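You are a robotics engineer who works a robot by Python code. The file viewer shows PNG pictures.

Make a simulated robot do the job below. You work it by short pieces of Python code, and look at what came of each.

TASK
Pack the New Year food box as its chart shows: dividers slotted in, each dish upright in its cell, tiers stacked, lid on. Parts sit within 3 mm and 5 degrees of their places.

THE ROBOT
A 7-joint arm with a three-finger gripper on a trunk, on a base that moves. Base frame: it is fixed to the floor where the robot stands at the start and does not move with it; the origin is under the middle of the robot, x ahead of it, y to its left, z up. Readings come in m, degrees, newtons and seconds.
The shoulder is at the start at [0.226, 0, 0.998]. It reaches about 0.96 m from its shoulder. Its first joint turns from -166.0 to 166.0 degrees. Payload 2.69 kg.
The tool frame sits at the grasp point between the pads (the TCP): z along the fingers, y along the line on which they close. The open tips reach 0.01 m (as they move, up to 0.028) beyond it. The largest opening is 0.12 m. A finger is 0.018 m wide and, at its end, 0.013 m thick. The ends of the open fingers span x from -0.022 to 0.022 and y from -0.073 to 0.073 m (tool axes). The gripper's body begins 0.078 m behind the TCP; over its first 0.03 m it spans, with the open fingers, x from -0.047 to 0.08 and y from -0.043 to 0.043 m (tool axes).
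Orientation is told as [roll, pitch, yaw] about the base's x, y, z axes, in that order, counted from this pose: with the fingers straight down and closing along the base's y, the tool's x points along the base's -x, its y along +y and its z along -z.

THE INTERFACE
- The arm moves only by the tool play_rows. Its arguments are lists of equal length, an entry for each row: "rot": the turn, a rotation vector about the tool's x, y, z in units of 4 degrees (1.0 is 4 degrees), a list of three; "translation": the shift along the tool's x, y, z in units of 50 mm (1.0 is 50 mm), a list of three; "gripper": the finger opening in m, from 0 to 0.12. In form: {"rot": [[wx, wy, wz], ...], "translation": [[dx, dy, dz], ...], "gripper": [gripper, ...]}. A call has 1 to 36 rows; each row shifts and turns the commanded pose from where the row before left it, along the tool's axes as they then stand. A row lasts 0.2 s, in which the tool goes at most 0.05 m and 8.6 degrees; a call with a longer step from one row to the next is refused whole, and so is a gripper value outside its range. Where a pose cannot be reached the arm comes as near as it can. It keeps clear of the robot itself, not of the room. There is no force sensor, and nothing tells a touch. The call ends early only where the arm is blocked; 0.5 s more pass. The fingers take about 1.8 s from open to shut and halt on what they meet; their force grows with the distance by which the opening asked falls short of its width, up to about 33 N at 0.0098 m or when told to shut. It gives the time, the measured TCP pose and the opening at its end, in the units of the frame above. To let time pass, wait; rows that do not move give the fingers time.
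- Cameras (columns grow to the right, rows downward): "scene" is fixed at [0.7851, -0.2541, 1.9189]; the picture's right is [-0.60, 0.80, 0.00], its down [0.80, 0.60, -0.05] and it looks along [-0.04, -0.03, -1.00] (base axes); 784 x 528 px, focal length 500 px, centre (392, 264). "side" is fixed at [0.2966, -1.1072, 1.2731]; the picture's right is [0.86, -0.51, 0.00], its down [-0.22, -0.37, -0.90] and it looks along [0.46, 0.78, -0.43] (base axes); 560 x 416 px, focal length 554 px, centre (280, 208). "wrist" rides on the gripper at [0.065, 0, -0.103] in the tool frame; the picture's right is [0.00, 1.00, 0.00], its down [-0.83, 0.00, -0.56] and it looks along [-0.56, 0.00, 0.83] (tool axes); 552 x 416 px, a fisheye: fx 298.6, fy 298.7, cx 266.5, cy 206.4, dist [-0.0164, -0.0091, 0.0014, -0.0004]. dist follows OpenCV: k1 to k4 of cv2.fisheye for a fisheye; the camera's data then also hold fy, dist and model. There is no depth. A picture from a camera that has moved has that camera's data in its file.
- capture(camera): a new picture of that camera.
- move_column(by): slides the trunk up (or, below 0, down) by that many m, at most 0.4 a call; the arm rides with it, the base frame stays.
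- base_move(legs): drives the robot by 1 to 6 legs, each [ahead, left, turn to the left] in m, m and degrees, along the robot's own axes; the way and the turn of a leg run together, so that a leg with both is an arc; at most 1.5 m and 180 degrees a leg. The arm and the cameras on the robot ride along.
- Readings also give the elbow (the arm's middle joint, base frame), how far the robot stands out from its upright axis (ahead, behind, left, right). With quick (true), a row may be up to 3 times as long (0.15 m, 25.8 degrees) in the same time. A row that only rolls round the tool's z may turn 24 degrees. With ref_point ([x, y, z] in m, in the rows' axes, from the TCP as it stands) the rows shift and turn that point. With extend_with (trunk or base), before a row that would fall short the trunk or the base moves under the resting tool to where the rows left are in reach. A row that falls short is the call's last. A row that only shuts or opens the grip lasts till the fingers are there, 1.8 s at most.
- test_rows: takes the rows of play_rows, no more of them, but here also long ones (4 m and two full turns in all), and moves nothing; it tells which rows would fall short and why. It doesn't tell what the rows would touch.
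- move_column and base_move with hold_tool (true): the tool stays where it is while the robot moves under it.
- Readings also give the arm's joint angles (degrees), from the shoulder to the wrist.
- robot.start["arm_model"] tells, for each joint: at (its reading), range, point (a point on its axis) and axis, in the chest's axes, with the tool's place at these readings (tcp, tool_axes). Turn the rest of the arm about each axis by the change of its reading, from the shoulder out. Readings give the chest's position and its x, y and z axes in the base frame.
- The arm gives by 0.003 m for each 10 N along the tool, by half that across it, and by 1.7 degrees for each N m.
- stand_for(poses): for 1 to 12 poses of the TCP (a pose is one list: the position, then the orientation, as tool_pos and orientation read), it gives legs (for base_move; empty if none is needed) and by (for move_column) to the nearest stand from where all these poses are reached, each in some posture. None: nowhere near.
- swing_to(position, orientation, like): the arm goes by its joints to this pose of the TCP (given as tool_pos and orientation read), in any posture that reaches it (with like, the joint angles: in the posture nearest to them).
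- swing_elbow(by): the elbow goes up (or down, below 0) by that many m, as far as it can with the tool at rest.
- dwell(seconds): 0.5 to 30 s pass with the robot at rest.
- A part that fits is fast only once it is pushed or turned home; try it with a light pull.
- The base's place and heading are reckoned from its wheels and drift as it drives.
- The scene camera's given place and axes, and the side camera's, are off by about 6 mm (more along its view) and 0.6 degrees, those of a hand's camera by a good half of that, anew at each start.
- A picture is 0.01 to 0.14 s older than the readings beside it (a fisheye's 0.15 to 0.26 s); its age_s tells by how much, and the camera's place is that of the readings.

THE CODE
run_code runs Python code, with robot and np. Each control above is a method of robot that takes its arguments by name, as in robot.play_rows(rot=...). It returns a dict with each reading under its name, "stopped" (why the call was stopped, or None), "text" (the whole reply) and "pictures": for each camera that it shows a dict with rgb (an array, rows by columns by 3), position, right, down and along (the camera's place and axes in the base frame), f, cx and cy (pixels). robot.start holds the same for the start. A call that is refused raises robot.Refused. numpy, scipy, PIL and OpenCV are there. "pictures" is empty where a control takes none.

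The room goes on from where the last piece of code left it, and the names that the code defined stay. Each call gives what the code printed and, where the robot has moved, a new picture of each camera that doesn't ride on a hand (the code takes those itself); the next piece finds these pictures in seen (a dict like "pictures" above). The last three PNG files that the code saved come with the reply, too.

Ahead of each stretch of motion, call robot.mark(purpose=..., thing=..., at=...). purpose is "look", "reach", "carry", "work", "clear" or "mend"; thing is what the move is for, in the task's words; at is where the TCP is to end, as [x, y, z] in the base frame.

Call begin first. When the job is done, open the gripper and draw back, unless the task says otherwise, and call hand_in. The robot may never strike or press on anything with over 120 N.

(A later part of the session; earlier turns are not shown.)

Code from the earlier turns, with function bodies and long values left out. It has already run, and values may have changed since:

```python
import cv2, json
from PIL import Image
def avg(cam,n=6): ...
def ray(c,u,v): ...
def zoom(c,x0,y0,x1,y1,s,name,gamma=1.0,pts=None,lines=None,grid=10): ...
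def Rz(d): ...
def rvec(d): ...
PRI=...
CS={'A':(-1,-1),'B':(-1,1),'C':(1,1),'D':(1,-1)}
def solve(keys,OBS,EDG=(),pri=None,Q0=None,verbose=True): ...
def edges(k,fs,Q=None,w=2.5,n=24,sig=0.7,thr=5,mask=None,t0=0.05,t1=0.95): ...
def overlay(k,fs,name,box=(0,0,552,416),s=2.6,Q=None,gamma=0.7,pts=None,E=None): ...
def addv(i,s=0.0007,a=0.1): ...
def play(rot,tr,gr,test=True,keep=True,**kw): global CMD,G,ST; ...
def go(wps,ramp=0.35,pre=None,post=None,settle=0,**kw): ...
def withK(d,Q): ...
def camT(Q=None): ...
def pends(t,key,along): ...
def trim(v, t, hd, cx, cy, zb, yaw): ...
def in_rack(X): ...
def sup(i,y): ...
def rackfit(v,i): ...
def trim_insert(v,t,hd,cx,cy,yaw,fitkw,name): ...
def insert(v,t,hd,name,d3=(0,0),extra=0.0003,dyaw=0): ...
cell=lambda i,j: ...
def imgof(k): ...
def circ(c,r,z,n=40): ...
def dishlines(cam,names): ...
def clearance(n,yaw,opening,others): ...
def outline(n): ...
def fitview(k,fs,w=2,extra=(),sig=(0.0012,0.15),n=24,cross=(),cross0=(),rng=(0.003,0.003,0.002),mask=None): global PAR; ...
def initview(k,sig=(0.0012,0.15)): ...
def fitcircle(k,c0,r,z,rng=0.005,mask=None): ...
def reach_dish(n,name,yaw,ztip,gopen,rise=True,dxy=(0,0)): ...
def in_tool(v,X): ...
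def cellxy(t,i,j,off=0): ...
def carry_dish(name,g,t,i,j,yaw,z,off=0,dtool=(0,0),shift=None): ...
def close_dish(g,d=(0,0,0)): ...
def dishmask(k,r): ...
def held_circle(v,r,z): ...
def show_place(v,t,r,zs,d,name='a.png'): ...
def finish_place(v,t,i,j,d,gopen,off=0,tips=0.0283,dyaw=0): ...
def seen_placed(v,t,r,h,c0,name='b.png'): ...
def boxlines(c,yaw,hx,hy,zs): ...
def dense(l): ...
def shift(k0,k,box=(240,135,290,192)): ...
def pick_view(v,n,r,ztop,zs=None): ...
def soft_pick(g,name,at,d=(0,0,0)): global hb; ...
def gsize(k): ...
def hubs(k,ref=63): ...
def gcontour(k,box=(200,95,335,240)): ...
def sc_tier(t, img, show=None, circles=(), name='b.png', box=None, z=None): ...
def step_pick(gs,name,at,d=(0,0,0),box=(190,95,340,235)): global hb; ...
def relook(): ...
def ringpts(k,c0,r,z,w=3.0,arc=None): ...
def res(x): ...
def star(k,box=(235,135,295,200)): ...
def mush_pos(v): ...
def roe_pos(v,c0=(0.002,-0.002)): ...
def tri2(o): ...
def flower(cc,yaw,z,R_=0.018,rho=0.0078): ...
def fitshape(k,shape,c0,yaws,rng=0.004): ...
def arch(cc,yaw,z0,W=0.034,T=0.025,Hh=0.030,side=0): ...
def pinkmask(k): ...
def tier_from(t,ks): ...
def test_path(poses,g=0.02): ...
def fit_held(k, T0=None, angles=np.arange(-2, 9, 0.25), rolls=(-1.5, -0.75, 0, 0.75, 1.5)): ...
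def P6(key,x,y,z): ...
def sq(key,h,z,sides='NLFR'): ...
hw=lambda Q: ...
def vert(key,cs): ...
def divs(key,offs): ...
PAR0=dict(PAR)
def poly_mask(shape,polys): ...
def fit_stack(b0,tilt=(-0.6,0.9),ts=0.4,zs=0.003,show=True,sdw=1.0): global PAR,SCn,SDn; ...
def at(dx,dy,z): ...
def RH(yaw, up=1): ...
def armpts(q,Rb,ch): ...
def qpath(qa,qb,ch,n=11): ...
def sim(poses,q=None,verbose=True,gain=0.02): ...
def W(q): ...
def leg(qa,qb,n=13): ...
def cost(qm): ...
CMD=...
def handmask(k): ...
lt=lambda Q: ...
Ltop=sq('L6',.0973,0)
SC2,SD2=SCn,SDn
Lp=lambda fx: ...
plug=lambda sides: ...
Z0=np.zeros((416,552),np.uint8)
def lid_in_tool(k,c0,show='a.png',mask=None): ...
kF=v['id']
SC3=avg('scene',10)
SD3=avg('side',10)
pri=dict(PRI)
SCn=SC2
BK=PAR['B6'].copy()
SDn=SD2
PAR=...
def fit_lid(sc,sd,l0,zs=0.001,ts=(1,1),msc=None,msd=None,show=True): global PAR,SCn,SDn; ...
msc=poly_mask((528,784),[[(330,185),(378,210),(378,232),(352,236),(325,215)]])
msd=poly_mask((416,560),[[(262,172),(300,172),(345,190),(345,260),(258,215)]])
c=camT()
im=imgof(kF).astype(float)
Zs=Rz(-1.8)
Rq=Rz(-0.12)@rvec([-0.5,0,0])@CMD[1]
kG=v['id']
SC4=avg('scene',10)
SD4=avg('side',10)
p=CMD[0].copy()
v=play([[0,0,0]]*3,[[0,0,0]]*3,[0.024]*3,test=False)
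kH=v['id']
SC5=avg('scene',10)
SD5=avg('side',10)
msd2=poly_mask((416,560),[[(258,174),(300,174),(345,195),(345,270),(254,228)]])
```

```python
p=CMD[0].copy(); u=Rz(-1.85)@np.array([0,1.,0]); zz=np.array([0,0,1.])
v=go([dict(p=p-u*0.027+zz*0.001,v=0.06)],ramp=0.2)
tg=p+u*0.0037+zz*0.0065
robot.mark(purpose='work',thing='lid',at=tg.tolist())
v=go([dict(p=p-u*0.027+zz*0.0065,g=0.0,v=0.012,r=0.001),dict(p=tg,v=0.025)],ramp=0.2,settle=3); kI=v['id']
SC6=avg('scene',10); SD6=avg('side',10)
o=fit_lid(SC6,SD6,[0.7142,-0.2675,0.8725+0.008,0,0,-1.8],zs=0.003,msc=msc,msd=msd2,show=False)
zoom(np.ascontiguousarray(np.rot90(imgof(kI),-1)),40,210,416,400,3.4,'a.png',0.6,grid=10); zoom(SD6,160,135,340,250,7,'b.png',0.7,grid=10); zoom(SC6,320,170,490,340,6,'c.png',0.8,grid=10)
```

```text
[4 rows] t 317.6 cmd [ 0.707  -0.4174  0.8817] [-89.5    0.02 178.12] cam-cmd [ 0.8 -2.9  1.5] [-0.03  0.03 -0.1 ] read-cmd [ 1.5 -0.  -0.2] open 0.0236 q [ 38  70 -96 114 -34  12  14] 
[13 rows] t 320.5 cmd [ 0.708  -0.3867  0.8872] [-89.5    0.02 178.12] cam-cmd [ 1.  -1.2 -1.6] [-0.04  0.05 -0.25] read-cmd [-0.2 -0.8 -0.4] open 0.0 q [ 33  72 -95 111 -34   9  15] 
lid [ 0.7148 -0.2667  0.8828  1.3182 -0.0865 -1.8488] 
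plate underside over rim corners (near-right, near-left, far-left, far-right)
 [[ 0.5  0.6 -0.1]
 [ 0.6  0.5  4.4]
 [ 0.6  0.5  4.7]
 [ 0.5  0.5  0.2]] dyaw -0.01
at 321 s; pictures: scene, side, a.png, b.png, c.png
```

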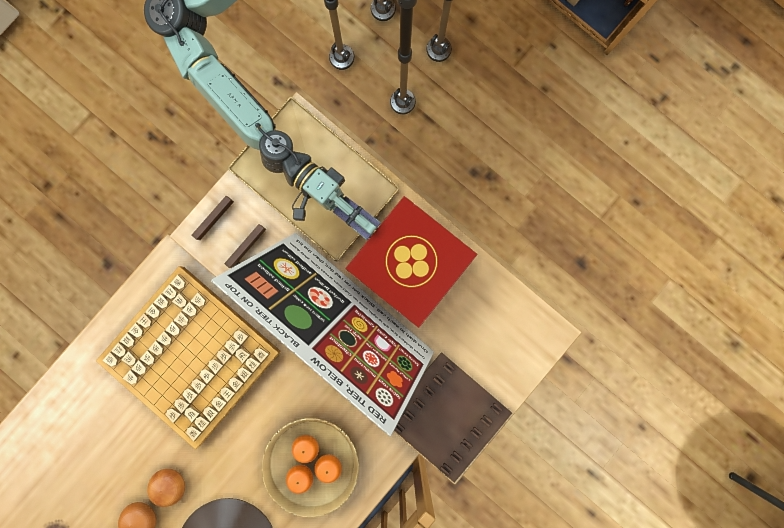

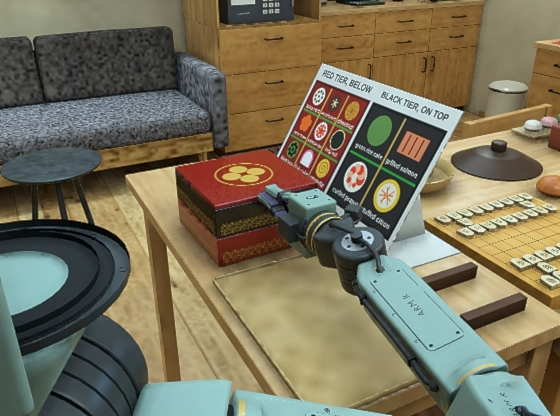

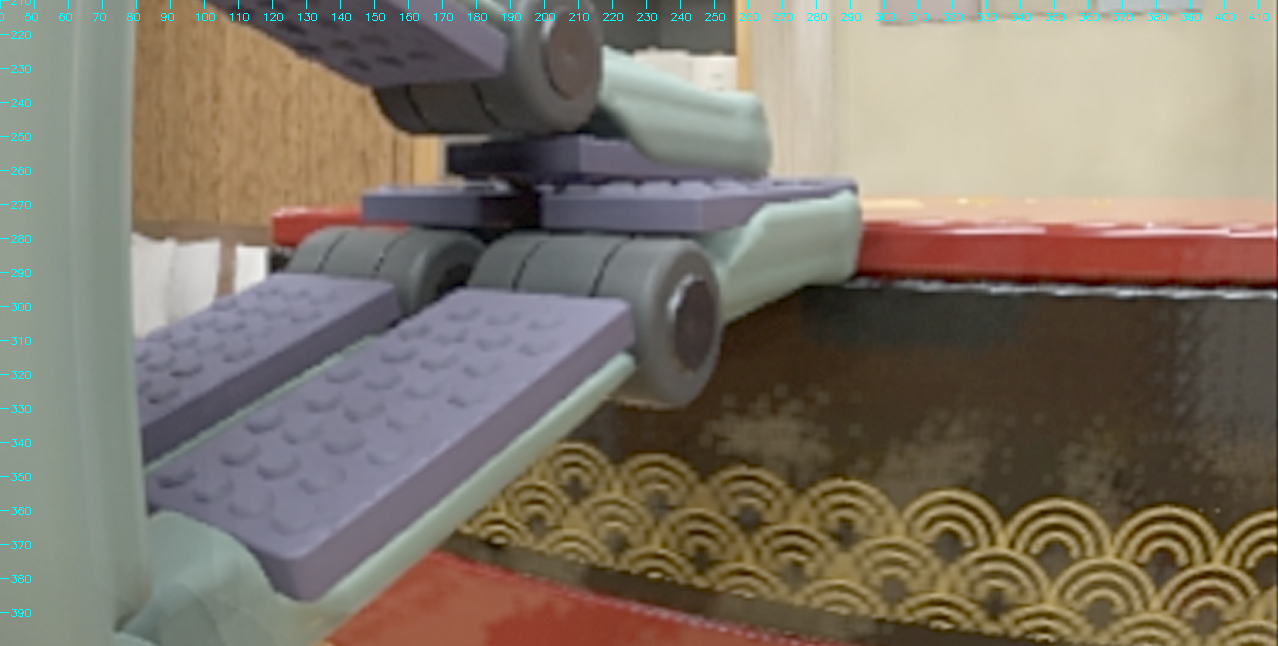

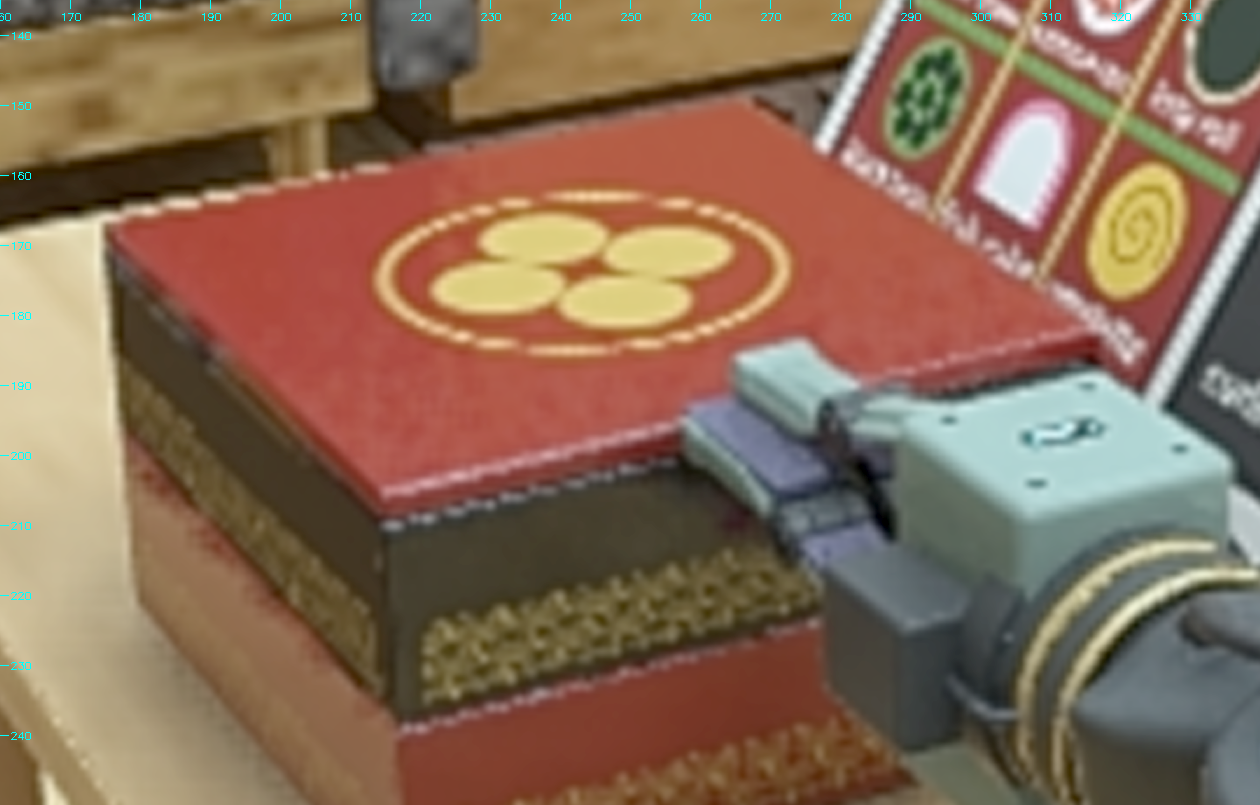

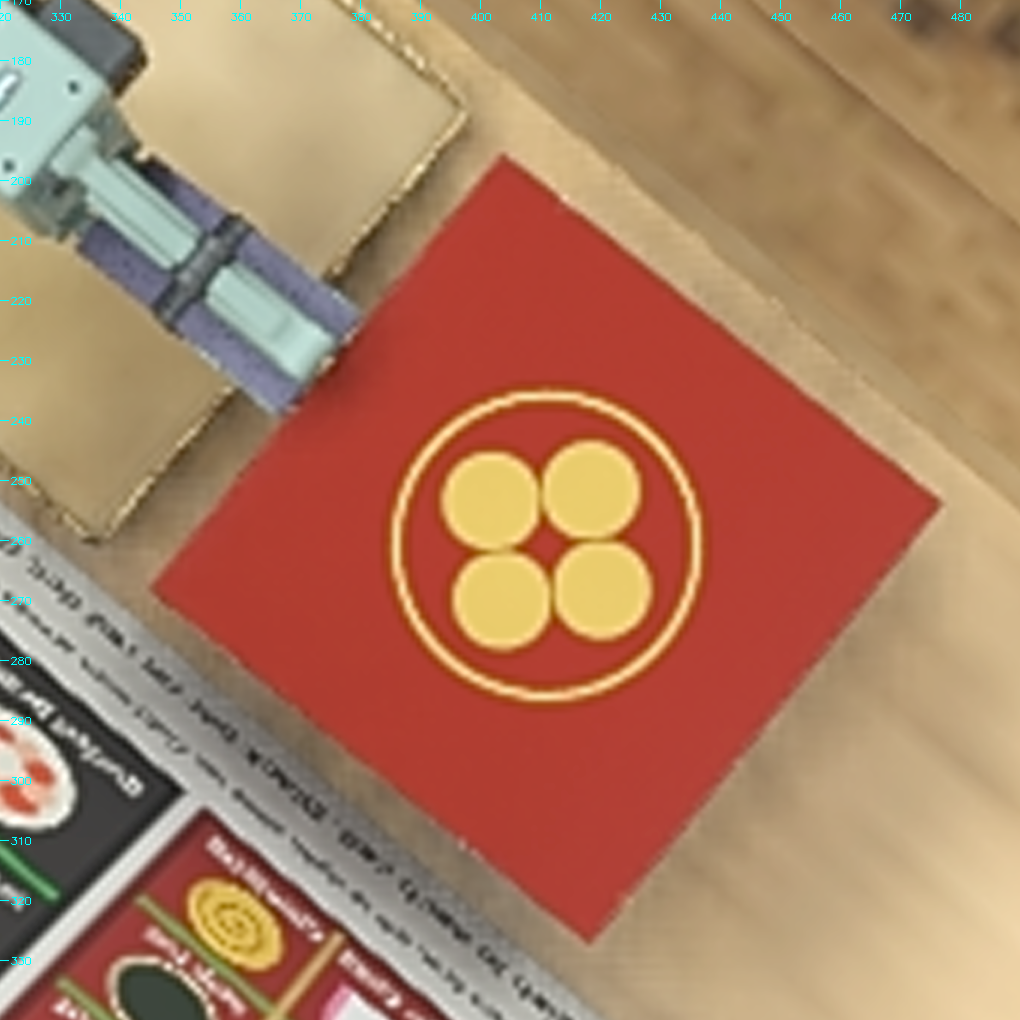

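```python
p=CMD[0].copy(); tg=p-u*0.15+zz*0.04
robot.mark(purpose='clear',thing='lid',at=tg.tolist())
v=go([dict(p=p-u*0.02,v=0.06,r=0.008),dict(p=tg,g=0.06,v=0.15)],settle=3); kJ=v['id']
SC7=avg('scene',10); SD7=avg('side',10)
o=fit_lid(SC7,SD7,[0.7142,-0.2675,0.8725+0.008,0,0,-1.8],zs=0.003,show=False)
zoom(np.ascontiguousarray(np.rot90(imgof(kJ),-1)),140,250,416,420,4.4,'a.png',0.6,grid=10); zoom(SD7,160,135,340,280,7,'b.png',0.7,grid=10)
s0=robot.start['pictures']['scene']['rgb']; Image.fromarray(cv2.resize(np.hstack([s0[60:528,60:620],SC7['rgb'][60:528,60:620]]),None,fx=1.35,fy=1.35,interpolation=cv2.INTER_CUBIC)).save('c.png')
```

```text
[11 rows] t 322.8 cmd [ 0.7032 -0.5366  0.9272] [-89.5    0.02 178.12] cam-cmd [-2.1 -1.   0.6] [-0.12  0.13 -0.11] read-cmd [-1.  -0.5 -0. ] open 0.0605 q [ 57  74 -93 122 -30  23  16] 
lid [ 0.7148 -0.2666  0.8827  1.1406 -0.1443 -1.8286] 
plate underside over rim corners (near-right, near-left, far-left, far-right)
 [[0.6 0.6 0. ]
 [0.5 0.6 3.9]
 [0.5 0.6 4.4]
 [0.6 0.6 0.5]] dyaw 0.01
at 323 s; pictures: scene, side, a.png, b.png, c.png
```

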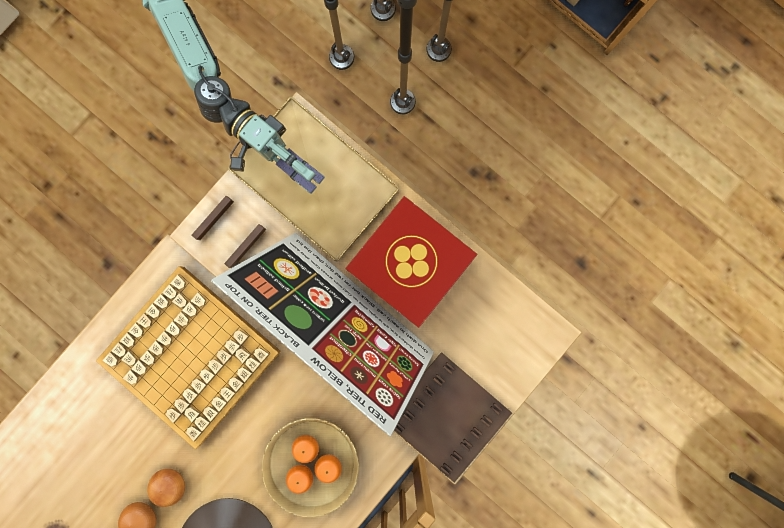

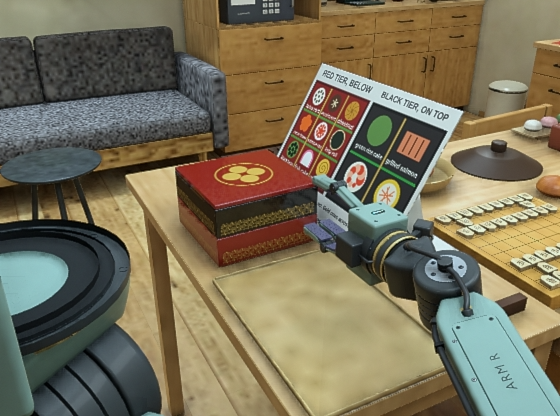

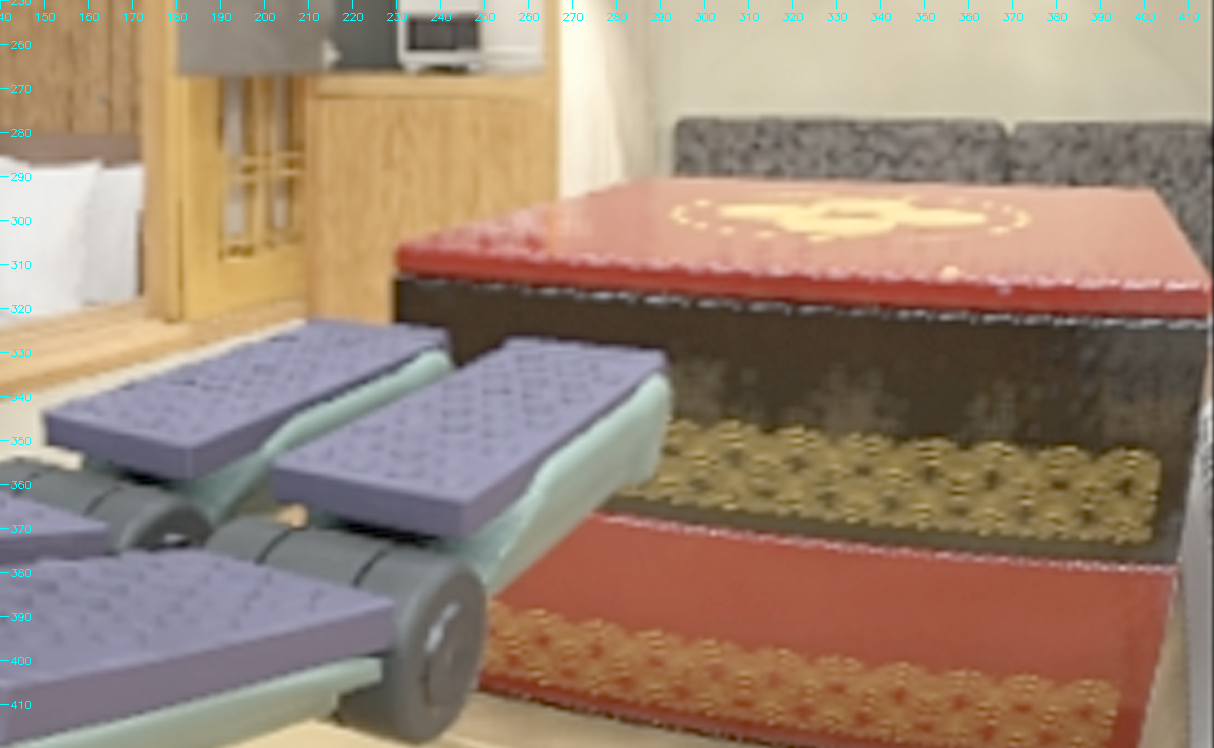

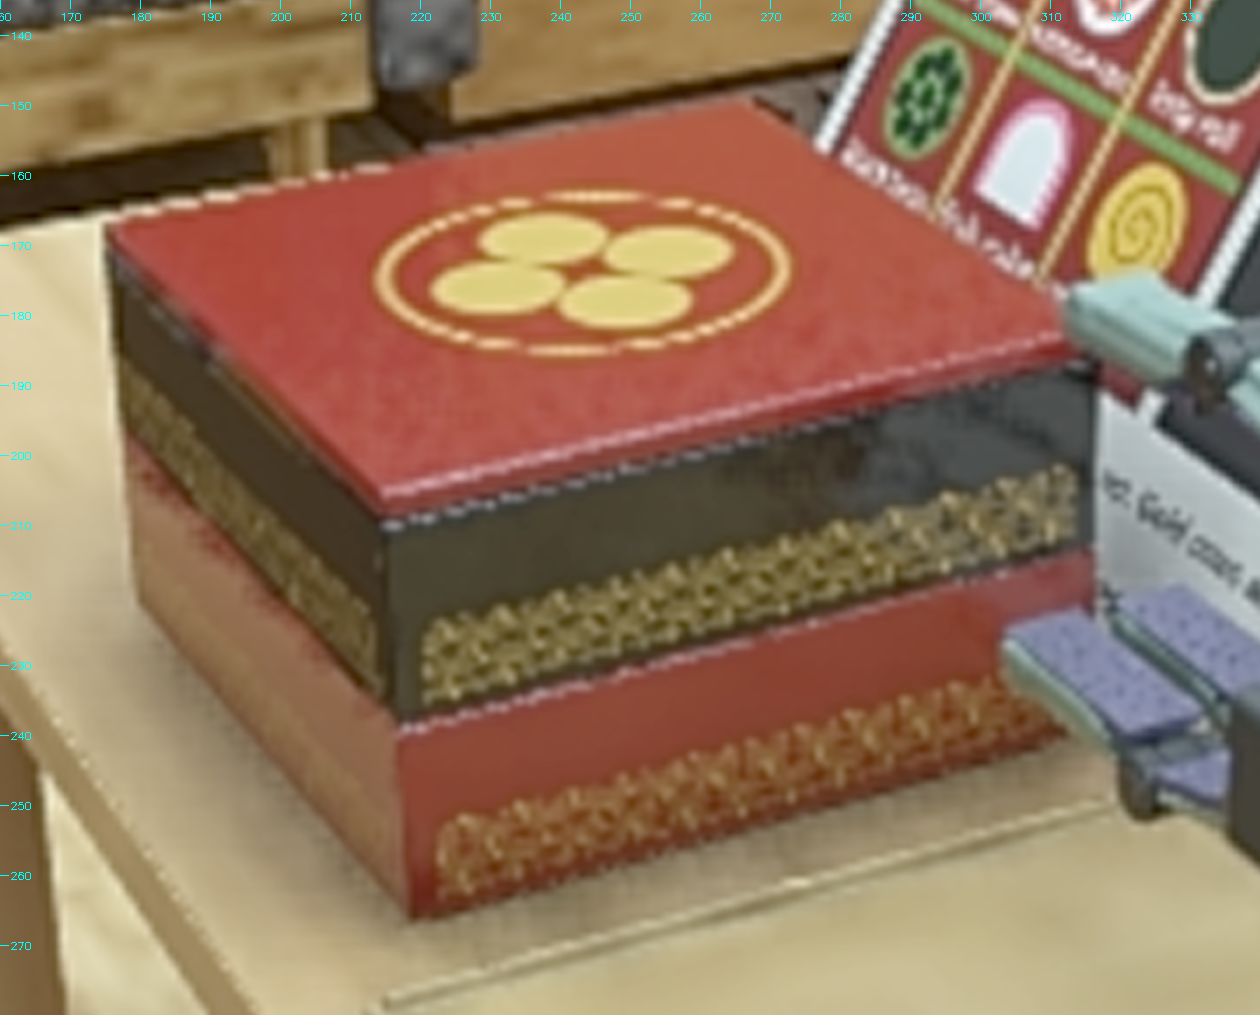

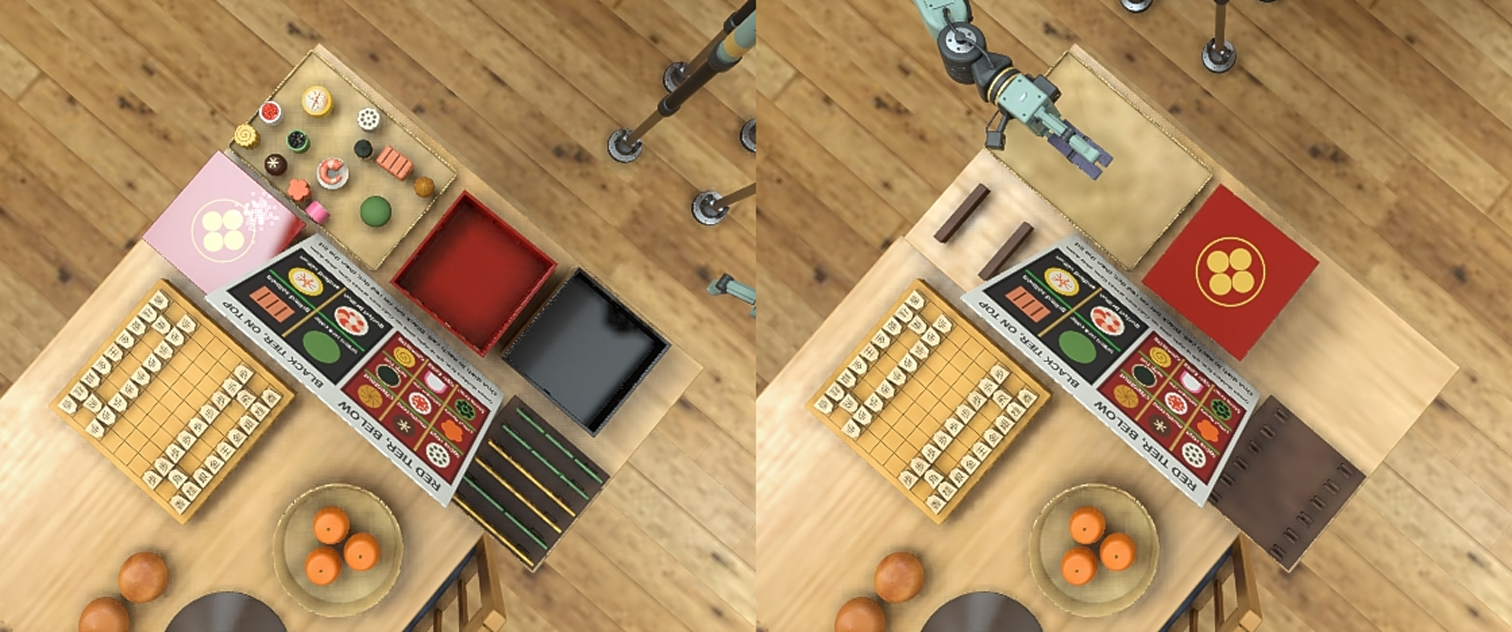

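```python
addv(kJ,0.001,0.1); pri=dict(PRI); PAR['L6']=np.array([0.7148,-0.2666,0.8805,0,0,-1.83]); pri['L6']=(PAR['L6'].copy(),np.array([.01,.01,.01,3,3,2]))
OB=[(kJ,P6('L6',x*.0973,y*.0973,0),np.array(px),0.6) for (x,y),px in {(-1,-1):(305,184.8),(1,1):(293.5,12.5),(-1,1):(290.8,131),(1,-1):(314.5,0)}.items()]
PAR=solve(['L6'],OB,pri=pri,verbose=False)
for w_ in(2,1.5): PAR=solve(['L6'],OB,edges(kJ,sq('L6',.0973,0,'NLF'),w=w_,n=20,sig=0.5,mask=Z0)+edges(kJ,sq('L6',.0973,0,'R'),w=1,n=20,sig=1,mask=Z0),pri=pri,verbose=w_<2)
overlay(kJ,Ltop,'a.png',box=(275,0,345,200),s=5)
zoom(np.hstack([SD2['rgb'][155:215,168:228],SD7['rgb'][155:215,168:228]]),0,0,120,60,11,'b.png',0.6,grid=5)
```

```text
rms 0.67
  L6 [ 0.711  -0.263   0.8827  0.2396  0.012  -1.7138] +- [0.0003 0.0013 0.0002 0.1025 0.1243 0.2474]
at 323 s; pictures: a.png, b.png
```

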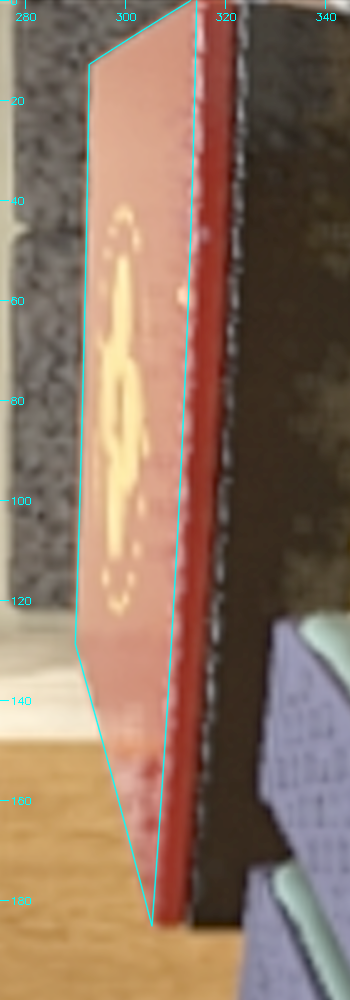

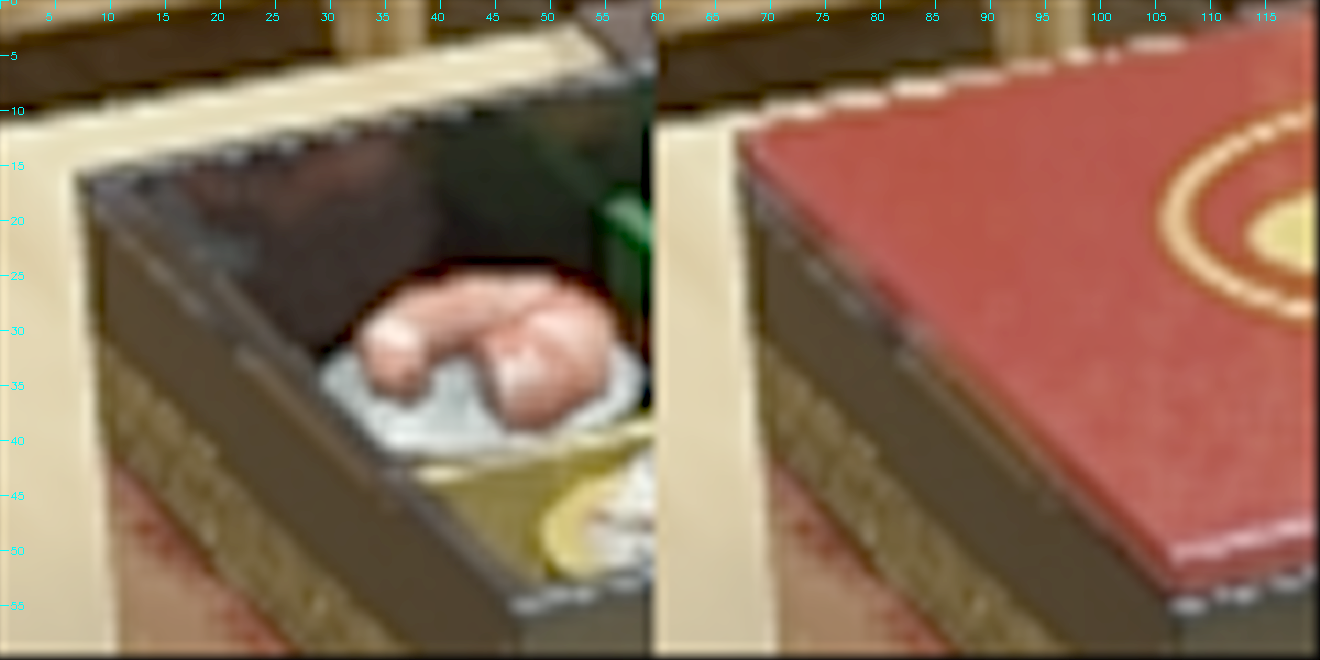

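Request:
hand_in()

```text
Handed in.
```

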